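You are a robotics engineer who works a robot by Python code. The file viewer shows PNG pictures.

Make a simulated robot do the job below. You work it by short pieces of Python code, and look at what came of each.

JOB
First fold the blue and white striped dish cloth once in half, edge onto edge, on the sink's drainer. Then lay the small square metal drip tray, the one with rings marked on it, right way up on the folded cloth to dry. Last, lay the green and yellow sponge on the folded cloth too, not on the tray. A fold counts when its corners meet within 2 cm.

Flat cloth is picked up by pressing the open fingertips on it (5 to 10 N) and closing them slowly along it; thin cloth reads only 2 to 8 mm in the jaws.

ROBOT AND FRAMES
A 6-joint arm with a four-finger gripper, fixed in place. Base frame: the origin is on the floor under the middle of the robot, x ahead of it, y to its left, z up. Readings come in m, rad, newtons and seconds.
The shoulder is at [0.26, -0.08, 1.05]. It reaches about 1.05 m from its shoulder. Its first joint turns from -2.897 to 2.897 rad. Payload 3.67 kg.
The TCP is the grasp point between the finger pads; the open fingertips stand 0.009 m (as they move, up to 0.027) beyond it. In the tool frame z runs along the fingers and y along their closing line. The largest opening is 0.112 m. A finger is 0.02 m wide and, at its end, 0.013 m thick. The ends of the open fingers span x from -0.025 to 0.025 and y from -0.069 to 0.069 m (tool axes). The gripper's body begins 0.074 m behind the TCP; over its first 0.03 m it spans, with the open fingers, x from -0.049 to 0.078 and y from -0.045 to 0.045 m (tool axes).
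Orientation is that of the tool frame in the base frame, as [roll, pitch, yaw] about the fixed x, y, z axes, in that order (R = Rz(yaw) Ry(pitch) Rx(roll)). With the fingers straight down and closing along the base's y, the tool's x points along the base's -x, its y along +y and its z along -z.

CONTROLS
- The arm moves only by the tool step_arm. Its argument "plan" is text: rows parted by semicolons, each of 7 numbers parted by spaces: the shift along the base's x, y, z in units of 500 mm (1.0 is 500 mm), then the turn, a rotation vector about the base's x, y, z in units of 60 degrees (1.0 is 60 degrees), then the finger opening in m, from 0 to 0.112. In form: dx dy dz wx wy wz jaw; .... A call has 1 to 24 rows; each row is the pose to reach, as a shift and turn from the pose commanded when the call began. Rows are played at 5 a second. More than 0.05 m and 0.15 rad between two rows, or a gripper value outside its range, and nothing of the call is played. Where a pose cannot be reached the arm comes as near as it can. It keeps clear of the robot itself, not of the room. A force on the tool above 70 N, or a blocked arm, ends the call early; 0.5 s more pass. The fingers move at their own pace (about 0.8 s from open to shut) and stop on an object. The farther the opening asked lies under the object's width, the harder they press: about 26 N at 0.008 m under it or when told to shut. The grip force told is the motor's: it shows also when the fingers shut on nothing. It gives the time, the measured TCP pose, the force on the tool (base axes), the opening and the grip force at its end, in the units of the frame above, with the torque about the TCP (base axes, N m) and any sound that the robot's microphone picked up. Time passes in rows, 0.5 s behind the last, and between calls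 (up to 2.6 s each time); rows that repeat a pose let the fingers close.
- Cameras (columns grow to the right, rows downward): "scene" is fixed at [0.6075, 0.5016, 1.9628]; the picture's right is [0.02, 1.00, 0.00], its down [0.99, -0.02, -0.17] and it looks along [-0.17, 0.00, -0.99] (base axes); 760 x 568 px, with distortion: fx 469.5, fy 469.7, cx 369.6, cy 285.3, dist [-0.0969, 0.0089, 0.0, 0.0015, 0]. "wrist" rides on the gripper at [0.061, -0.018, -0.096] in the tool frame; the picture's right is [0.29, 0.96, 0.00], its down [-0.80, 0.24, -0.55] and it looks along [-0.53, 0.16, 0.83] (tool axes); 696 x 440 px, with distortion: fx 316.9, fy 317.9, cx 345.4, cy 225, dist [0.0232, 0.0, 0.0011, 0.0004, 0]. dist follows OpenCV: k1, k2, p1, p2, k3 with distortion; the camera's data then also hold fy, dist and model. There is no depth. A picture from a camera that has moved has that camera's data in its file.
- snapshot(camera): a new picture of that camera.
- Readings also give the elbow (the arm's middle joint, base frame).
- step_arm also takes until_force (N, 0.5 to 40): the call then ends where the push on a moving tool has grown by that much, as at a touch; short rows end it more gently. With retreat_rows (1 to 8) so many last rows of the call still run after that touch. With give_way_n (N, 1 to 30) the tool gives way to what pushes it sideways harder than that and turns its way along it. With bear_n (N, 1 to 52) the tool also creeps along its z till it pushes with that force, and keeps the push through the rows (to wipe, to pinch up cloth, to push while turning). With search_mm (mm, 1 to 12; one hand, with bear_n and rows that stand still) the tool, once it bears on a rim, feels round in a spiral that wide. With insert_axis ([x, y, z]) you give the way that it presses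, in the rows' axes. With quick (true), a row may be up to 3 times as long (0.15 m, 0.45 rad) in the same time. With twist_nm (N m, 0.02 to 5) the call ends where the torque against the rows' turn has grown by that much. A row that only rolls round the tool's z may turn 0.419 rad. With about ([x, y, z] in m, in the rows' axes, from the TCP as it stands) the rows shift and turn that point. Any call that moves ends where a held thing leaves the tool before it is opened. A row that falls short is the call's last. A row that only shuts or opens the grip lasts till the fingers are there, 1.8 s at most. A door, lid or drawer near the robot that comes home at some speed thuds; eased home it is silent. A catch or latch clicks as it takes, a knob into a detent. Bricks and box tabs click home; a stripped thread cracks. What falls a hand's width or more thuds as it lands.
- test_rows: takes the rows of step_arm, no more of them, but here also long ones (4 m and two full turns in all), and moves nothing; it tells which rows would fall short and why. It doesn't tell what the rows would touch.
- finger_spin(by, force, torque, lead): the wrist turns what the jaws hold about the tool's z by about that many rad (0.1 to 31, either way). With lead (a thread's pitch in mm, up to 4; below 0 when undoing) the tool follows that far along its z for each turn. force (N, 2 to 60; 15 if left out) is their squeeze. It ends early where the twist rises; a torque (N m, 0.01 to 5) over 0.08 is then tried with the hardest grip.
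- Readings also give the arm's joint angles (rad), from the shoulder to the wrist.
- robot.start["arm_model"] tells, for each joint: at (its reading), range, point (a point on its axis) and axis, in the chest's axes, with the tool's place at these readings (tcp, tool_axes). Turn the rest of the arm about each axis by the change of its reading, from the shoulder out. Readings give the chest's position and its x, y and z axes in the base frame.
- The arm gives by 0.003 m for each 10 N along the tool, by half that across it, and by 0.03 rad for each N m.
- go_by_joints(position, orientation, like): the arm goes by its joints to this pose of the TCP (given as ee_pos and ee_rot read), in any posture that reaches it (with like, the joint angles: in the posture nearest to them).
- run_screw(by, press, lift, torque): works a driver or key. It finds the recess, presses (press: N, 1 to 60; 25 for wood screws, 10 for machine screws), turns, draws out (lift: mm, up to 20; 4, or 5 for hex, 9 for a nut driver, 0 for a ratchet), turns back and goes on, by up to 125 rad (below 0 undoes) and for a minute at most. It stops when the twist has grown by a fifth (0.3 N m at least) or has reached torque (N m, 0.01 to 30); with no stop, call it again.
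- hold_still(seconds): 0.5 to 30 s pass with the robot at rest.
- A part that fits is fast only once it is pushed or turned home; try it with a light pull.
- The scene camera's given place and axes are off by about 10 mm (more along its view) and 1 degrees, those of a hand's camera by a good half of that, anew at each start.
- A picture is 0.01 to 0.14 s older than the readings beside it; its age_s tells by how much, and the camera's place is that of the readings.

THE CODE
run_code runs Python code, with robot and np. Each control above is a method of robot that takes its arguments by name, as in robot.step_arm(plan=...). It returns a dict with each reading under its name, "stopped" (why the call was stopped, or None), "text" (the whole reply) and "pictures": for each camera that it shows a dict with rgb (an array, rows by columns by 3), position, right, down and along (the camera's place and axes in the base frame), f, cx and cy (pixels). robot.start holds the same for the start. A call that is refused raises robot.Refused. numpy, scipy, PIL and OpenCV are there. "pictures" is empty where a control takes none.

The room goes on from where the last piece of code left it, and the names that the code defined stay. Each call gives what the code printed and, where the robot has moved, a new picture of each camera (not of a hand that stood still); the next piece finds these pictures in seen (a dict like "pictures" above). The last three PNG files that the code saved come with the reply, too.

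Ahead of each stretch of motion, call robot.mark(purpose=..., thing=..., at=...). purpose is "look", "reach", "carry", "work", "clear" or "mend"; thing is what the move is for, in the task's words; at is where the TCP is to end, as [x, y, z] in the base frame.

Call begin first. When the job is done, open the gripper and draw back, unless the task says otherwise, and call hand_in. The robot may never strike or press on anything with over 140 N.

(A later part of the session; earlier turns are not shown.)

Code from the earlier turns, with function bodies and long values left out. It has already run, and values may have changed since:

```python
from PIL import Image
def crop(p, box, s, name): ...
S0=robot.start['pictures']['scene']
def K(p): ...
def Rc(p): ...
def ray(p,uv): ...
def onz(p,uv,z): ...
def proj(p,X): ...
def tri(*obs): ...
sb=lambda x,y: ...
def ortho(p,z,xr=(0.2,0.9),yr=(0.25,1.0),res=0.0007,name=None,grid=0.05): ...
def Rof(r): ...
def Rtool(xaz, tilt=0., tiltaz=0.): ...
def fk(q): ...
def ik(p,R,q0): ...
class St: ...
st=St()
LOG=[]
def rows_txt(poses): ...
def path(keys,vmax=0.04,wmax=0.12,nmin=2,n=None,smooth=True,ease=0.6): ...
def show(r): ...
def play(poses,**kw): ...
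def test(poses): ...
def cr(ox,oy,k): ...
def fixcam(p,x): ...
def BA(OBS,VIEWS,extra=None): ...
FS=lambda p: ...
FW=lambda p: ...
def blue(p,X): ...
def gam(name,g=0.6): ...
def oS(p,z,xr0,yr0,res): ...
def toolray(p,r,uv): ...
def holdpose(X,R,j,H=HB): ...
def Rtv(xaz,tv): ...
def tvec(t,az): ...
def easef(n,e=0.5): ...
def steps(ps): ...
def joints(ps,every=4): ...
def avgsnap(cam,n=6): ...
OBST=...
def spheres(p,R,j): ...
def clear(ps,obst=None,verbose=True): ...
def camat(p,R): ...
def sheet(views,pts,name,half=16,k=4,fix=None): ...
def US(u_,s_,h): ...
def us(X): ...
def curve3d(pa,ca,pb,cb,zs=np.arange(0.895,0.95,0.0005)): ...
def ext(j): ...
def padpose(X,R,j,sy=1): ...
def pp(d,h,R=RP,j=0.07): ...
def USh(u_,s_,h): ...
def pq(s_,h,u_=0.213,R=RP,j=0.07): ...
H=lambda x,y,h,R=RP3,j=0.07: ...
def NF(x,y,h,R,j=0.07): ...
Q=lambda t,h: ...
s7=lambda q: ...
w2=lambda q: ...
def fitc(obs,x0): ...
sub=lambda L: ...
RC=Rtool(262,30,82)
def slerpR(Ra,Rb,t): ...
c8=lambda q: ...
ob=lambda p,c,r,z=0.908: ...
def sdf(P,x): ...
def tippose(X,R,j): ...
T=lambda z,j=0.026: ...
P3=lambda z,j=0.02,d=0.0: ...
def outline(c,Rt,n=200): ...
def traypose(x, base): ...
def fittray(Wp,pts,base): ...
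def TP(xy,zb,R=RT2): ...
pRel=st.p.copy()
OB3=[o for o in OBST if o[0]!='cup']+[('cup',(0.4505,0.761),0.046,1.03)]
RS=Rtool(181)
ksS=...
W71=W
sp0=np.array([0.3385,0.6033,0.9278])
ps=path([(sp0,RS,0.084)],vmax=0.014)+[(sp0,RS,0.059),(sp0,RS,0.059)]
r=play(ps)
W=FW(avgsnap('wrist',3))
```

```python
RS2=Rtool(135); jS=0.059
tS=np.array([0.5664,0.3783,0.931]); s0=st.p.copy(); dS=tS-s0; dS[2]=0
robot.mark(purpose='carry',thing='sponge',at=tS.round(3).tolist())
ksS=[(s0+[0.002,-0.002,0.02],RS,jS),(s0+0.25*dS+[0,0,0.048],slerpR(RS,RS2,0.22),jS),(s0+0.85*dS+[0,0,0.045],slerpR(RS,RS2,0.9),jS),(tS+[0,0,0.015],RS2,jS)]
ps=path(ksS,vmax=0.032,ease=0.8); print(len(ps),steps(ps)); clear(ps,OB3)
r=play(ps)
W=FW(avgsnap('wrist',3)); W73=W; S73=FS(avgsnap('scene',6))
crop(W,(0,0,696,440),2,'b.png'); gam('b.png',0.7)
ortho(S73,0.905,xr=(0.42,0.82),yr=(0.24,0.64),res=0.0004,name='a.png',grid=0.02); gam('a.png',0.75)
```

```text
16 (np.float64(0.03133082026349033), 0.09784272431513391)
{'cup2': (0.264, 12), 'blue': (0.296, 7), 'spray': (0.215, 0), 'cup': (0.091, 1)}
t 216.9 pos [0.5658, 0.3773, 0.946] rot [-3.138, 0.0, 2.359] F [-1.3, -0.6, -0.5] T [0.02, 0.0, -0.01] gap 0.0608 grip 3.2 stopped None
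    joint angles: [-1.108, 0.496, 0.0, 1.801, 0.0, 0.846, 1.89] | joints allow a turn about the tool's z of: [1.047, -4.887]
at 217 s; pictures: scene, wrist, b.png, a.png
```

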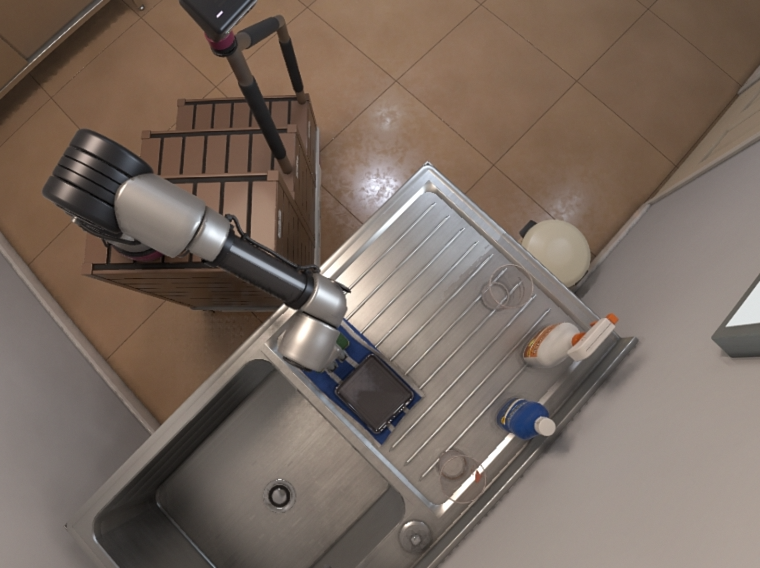

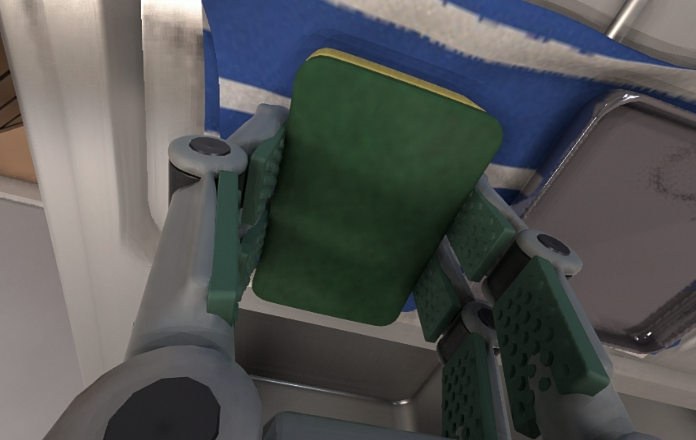

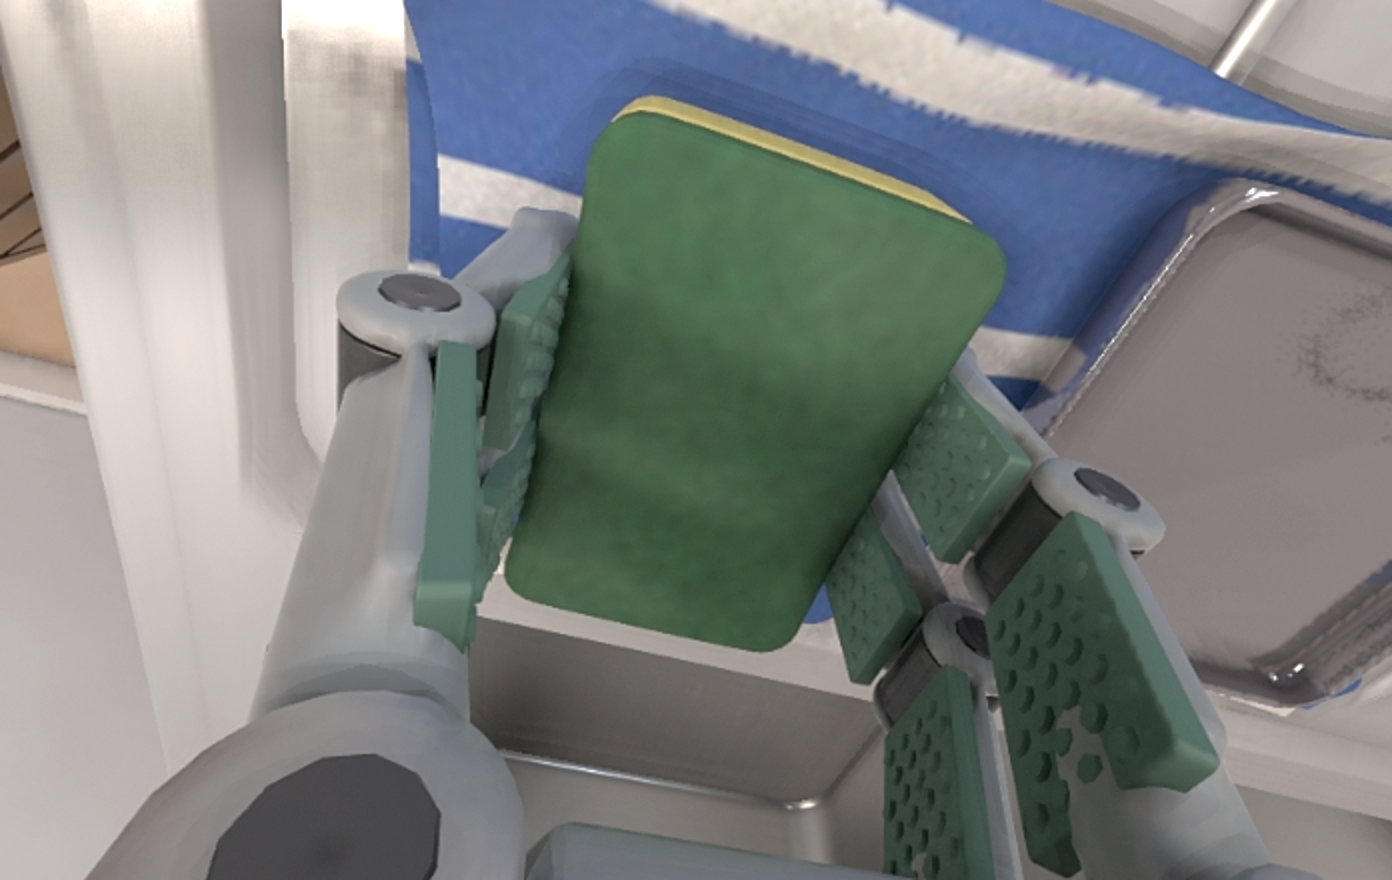

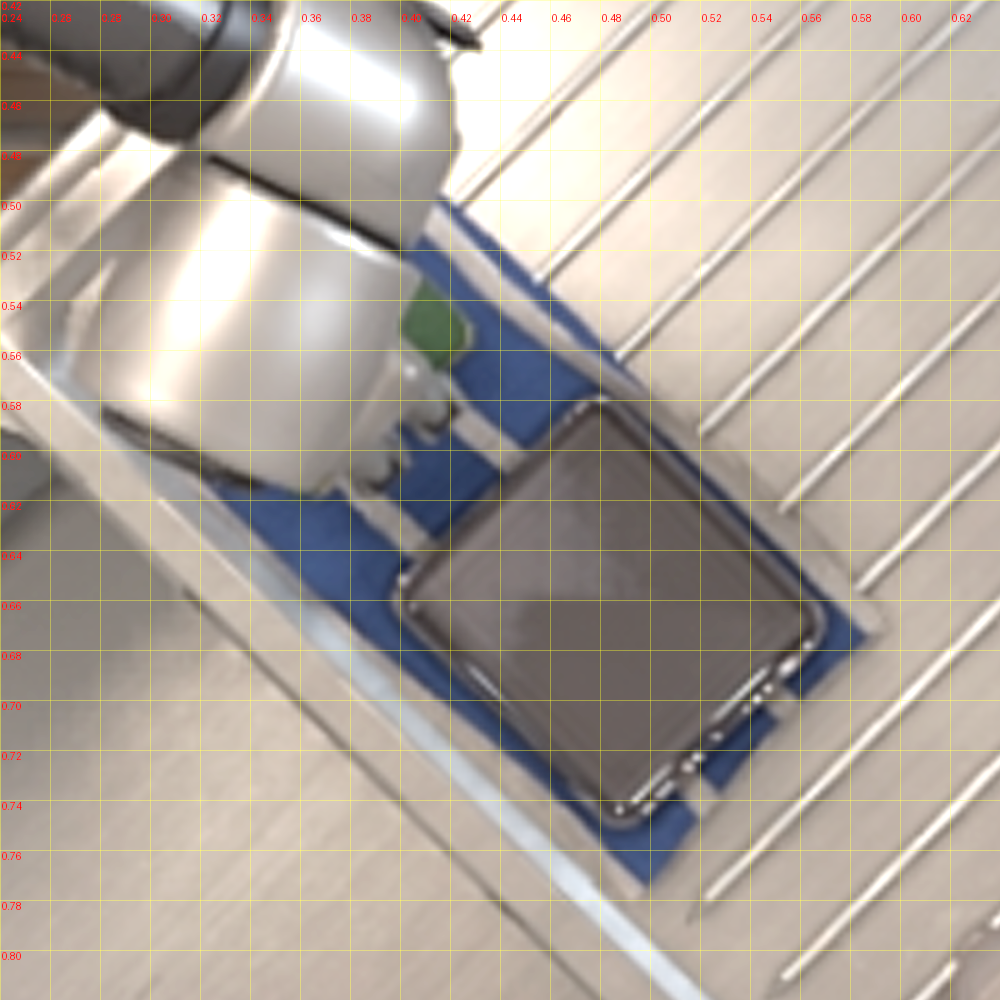

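```python
p0=st.p.copy()
ps=[(p0+[0,0,-dz],RS2,jS) for dz in (0.003,0.007,0.010,0.012,0.0135,0.015)]
r=play(ps,until_force=1.6)
W=FW(avgsnap('wrist',3)); W74=W
crop(W,(0,0,696,440),2,'b.png'); gam('b.png',0.7)
```

```text
t 218.6 pos [0.5644, 0.3769, 0.9311] rot [-3.138, 0.001, 2.359] F [0.1, 1.1, 0.0] T [-0.03, -0.02, -0.02] gap 0.0608 grip 3.9 stopped None
    joint angles: [-1.108, 0.517, 0.0, 1.813, -0.002, 0.813, 1.892] | joints allow a turn about the tool's z of: [1.047, -4.887]
at 219 s; pictures: scene, wrist, b.png
```

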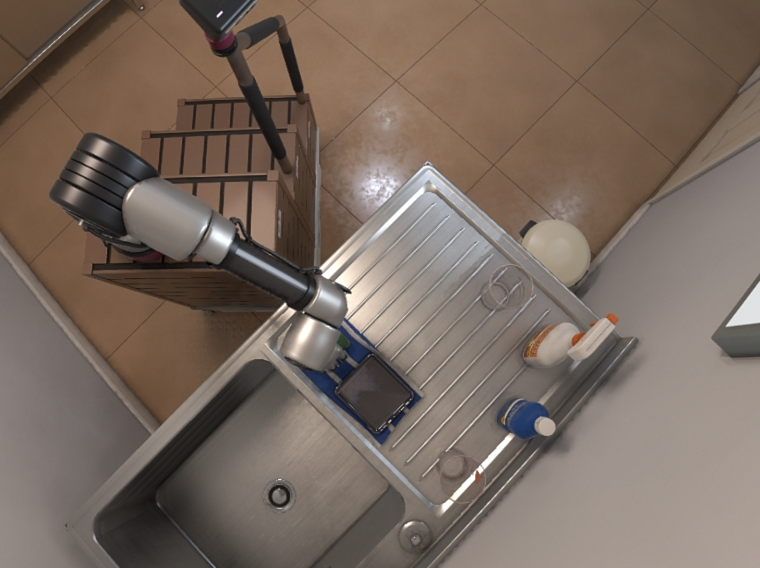

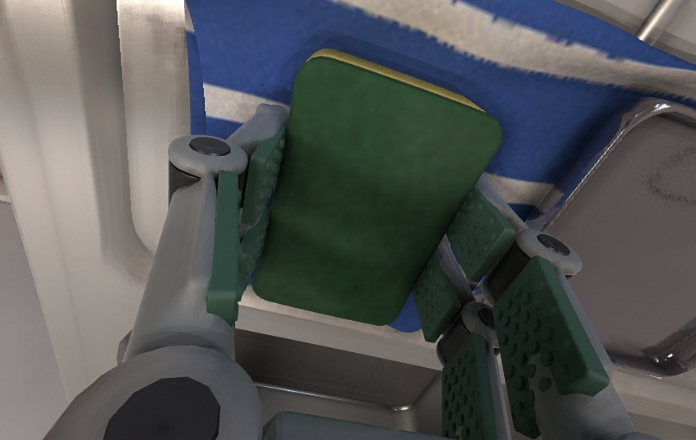

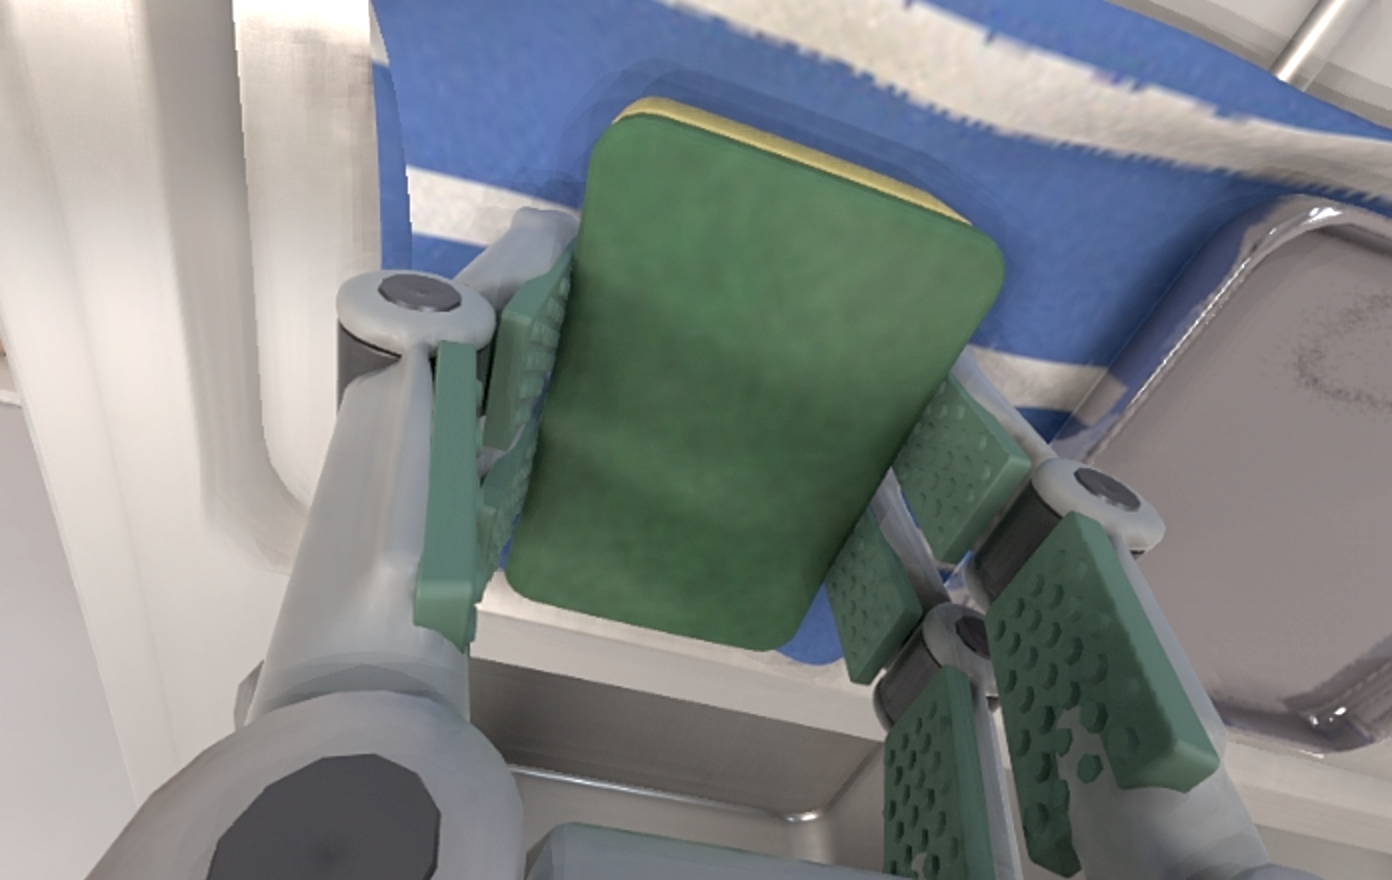

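```python
pE=np.array([0.41,0.385,1.10]); RE=Rtool(165)
robot.mark(purpose='clear',thing='sponge',at=pE.tolist())
p0=st.p.copy()
r=play([(p0,RS2,0.082)]*2)
assert r['finger_gap']>0.078
ksE=[(p0+[0,0,0.035],RS2,0.082),(p0+[-0.035,0.002,0.095],slerpR(RS2,RE,0.25),0.095),(pE,RE,0.112)]
ps=path(ksE,vmax=0.032,ease=0.8); print(len(ps),steps(ps)); clear(ps,OB3)
r=play(ps)
W=FW(avgsnap('wrist',8)); W75=W; S75=FS(avgsnap('scene',16))
crop(W,(0,0,696,440),2,'b.png'); gam('b.png',0.7)
ortho(S75,0.899,xr=(0.42,0.82),yr=(0.24,0.64),res=0.0004,name='a.png',grid=0.02); gam('a.png',0.8)
ortho(W75,0.899,xr=(0.42,0.82),yr=(0.24,0.64),res=0.0004,name='c.png',grid=0.02); gam('c.png',0.8)
```

```text
t 219.5 pos [0.5644, 0.3768, 0.9314] rot [-3.136, 0.001, 2.359] F [0.2, 0.8, 0.6] T [-0.02, 0.0, -0.02] gap 0.0816 grip 0.1 stopped None
    mean force: [-0.3, -0.12, -0.02] | joint angles: [-1.108, 0.517, 0.0, 1.812, 0.0, 0.815, 1.89] | joints allow a turn about the tool's z of: [1.047, -4.887]
11 (np.float64(0.03073346306879346), 0.07863277022466608)
{'cup2': (0.253, 1), 'blue': (0.327, 2), 'spray': (0.348, 6), 'cup': (0.258, 8)}
t 222.3 pos [0.4106, 0.3853, 1.1] rot [-3.134, -0.001, 2.878] F [-0.6, -0.3, 0.3] T [-0.06, 0.0, 0.01] gap 0.1119 grip 0.2 stopped None
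    joint angles: [-1.405, 0.202, 0.0, 1.794, 0.0, 1.148, 1.669] | joints allow a turn about the tool's z of: [1.222, -4.538]
at 222 s; pictures: scene, wrist, b.png, a.png, c.png
```

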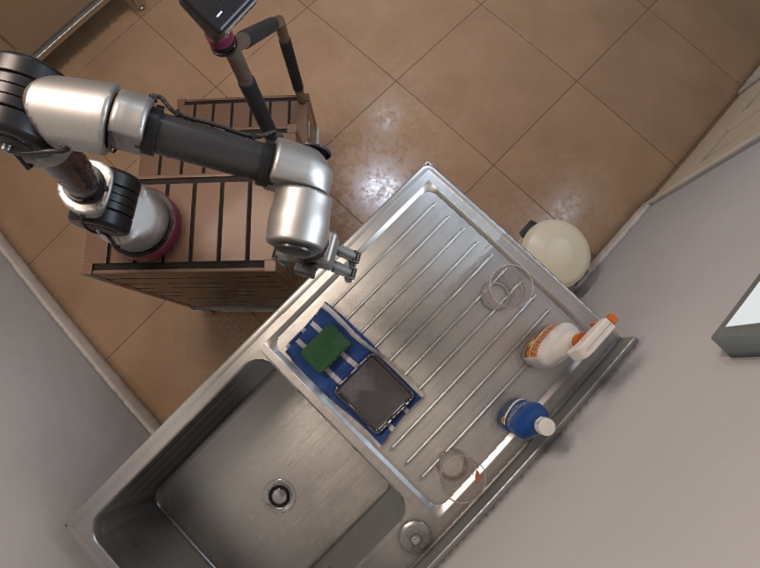

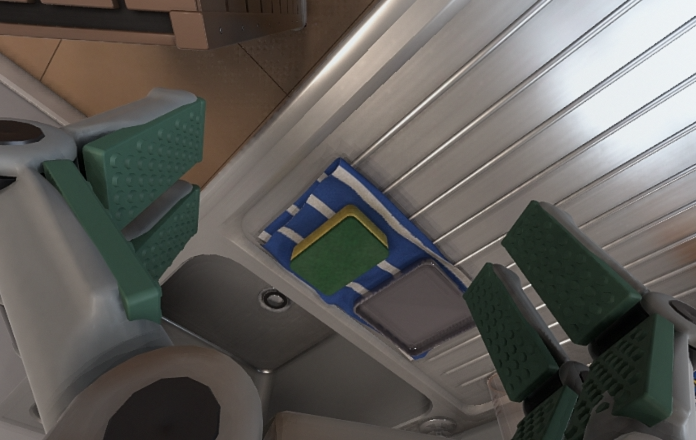

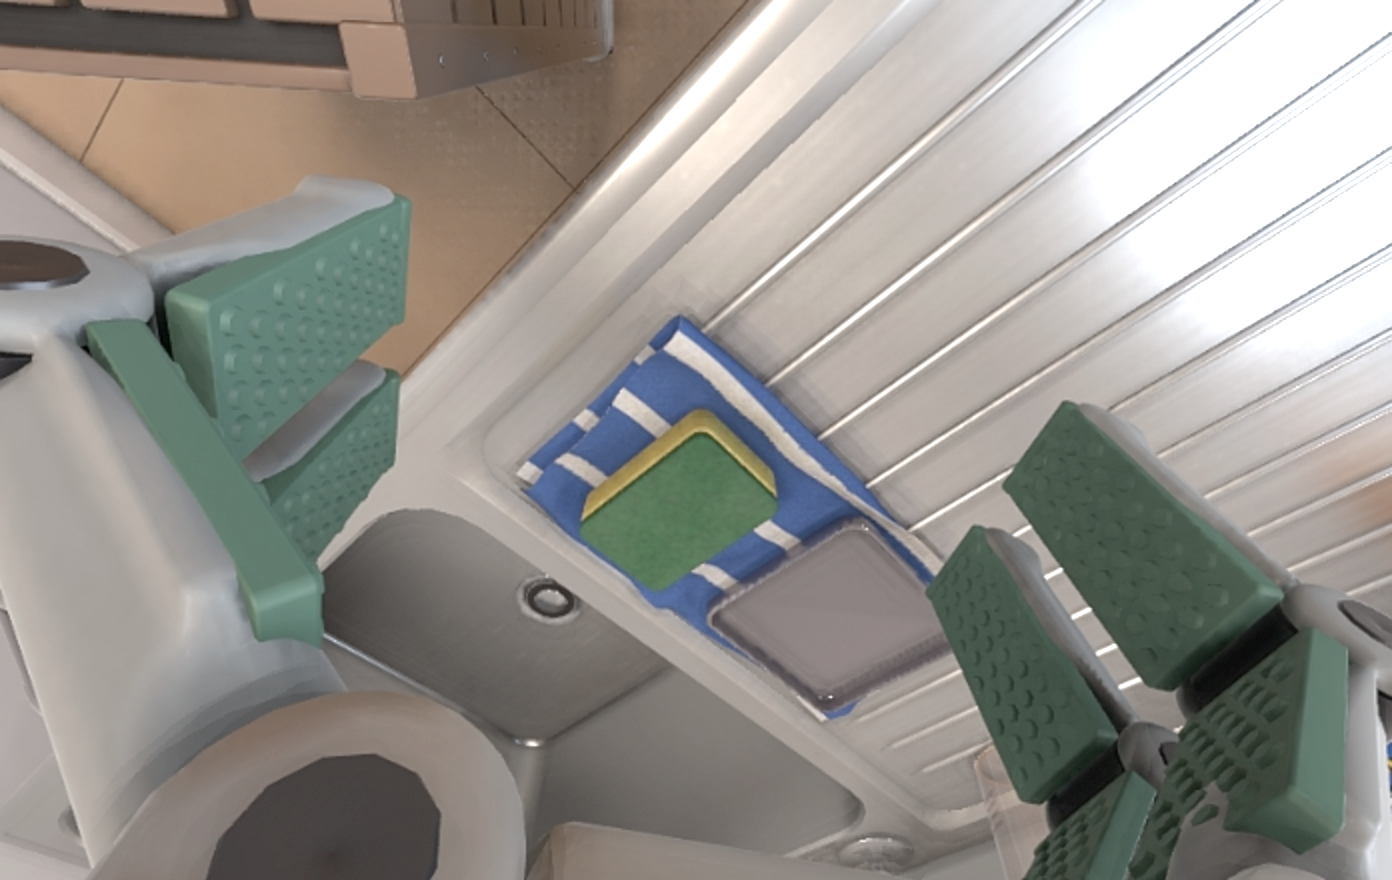

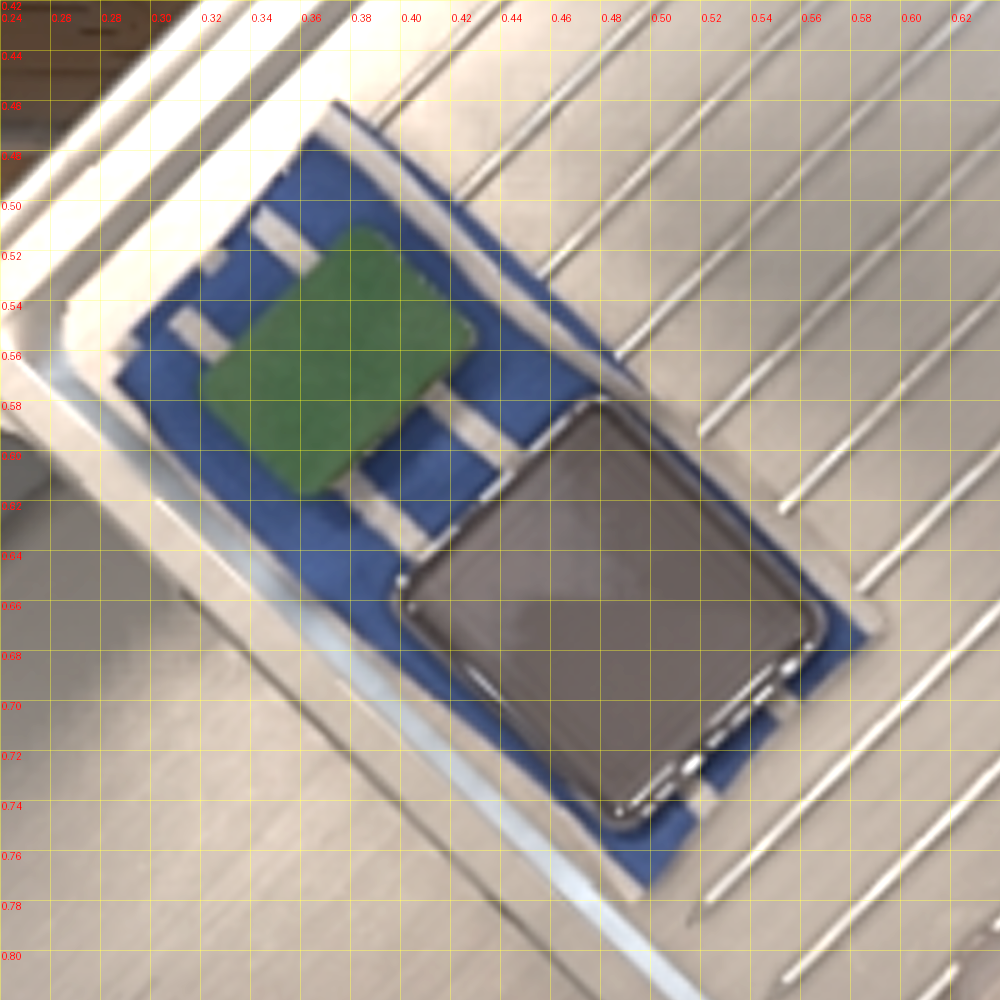

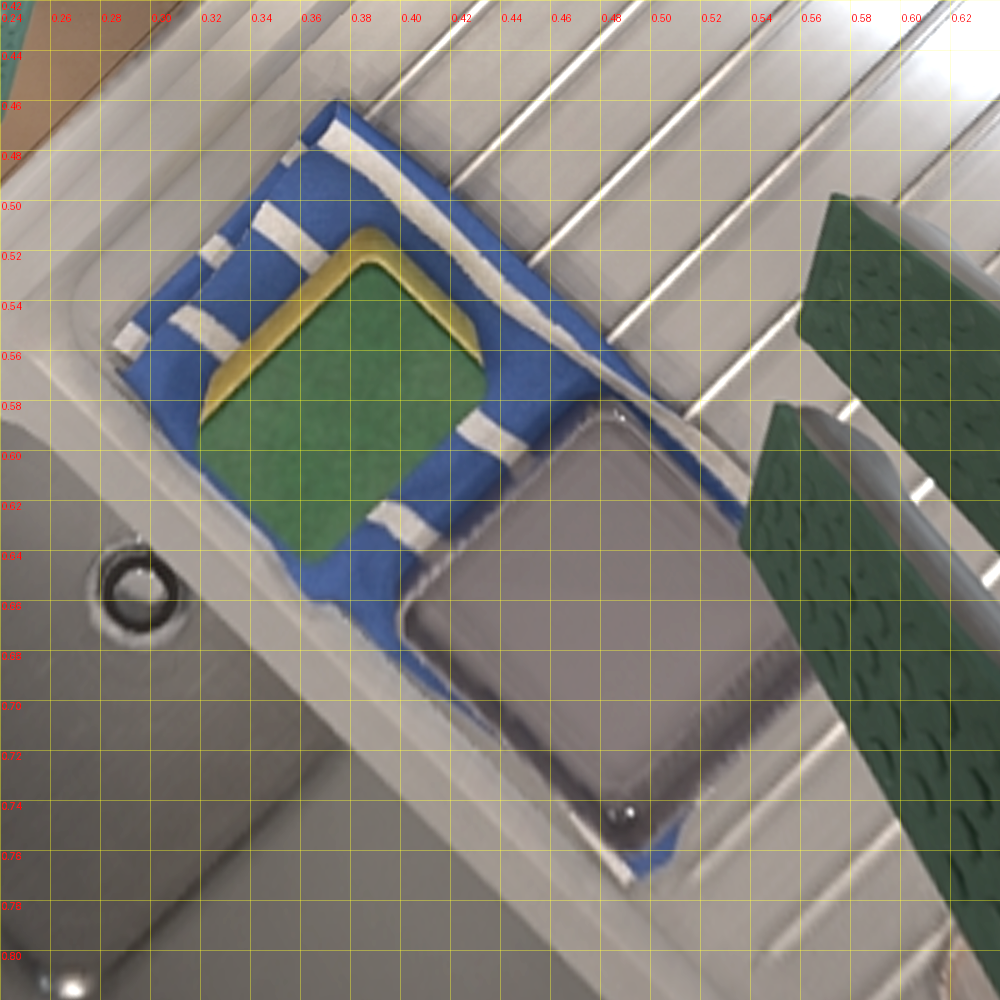

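```python
def two(ims,name):
    Image.fromarray(np.hstack(ims)).save(name); gam(name,0.75)
two([ortho(W75,0.897,xr=(0.535,0.595),yr=(0.26,0.32),res=0.00012,grid=0.01),ortho(S75,0.897,xr=(0.535,0.595),yr=(0.26,0.32),res=0.00012,grid=0.01)],'a.png')
two([ortho(W75,0.897,xr=(0.745,0.805),yr=(0.465,0.525),res=0.00012,grid=0.01),ortho(S75,0.897,xr=(0.745,0.805),yr=(0.465,0.525),res=0.00012,grid=0.01)],'b.png')
A_=Image.fromarray(S0['rgb']).crop((380,180,660,560)).resize((700,950),Image.BICUBIC); B_=Image.fromarray(S75['rgb']).crop((380,180,660,560)).resize((700,950),Image.BICUBIC)
Image.fromarray(np.hstack([np.array(A_),np.array(B_)])).save('c.png')
print([ (r_['time_s'],r_.get('sound') or r_.get('sounds')) for r_ in LOG if 'thud' in r_['text'] or 'sound' in r_['text']], max(np.linalg.norm(r_['contact_force']) for r_ in LOG))
```

```text
[] 7.011419257183241
at 222 s; pictures: a.png, b.png, c.png
```

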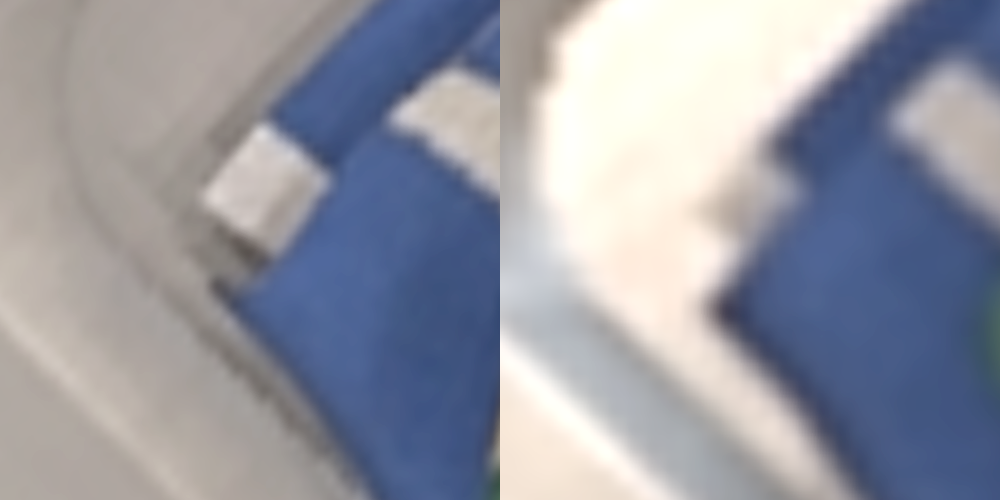

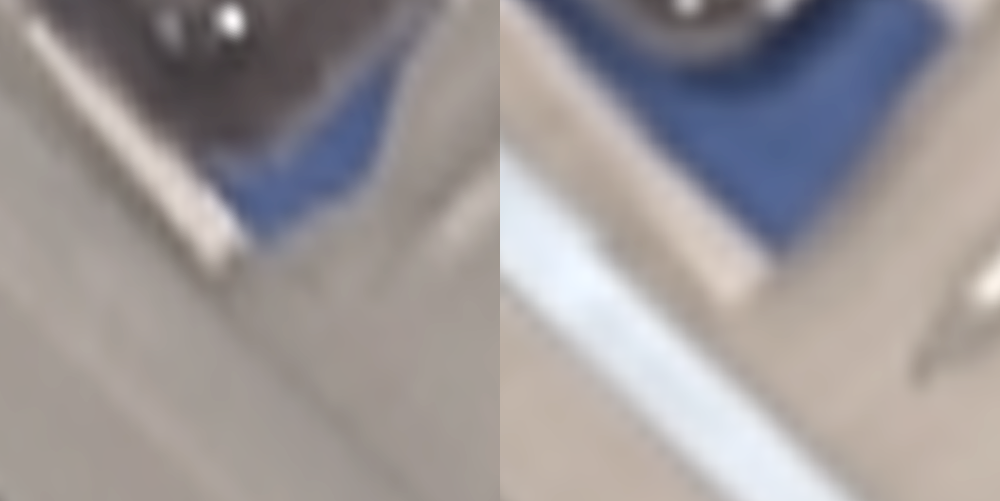

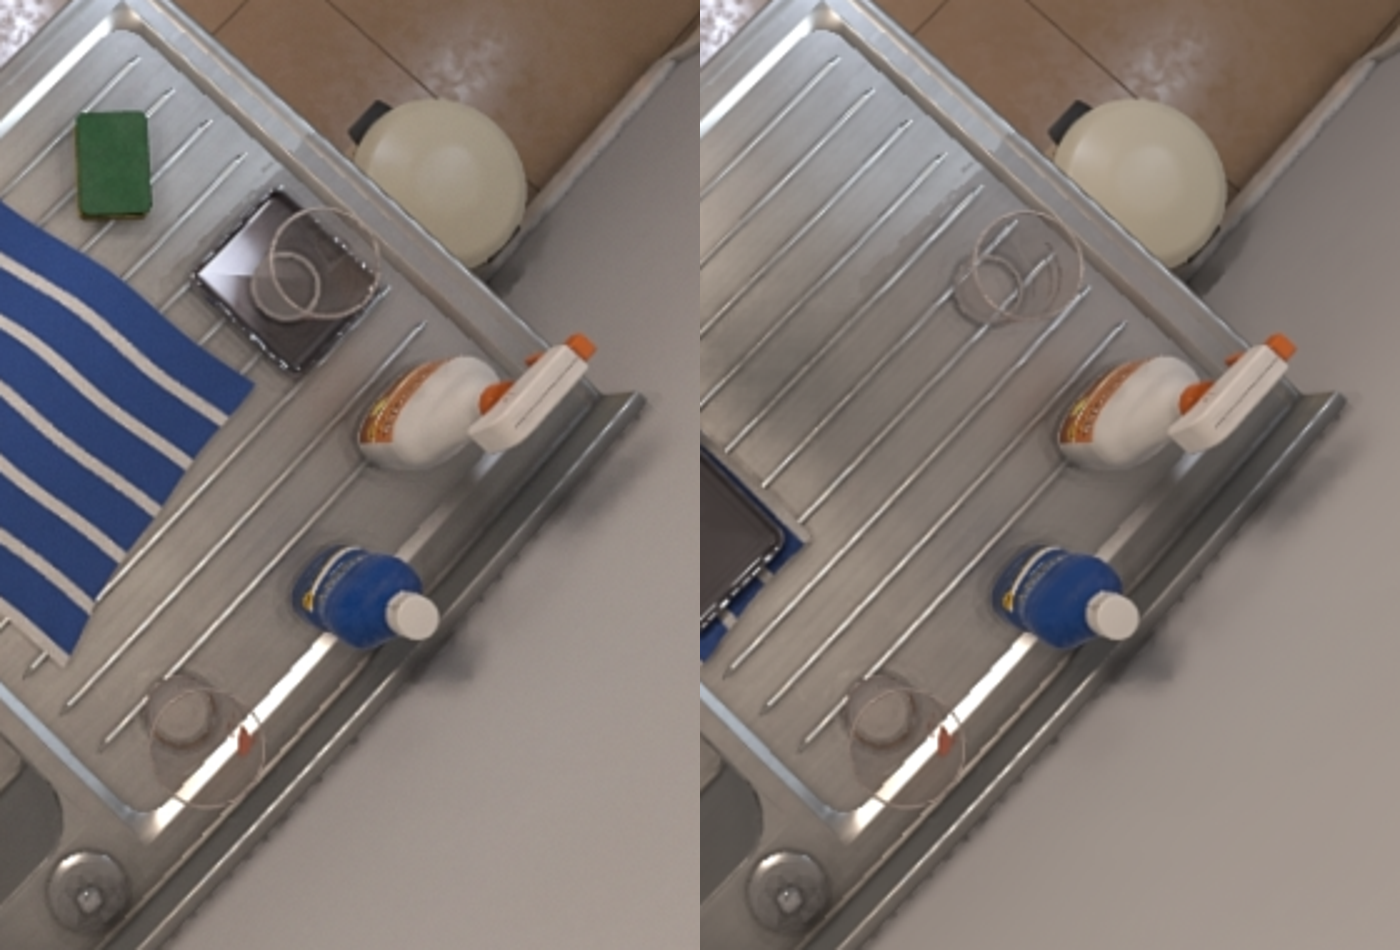

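Request:
hand_in()

```text
Handed in.
```

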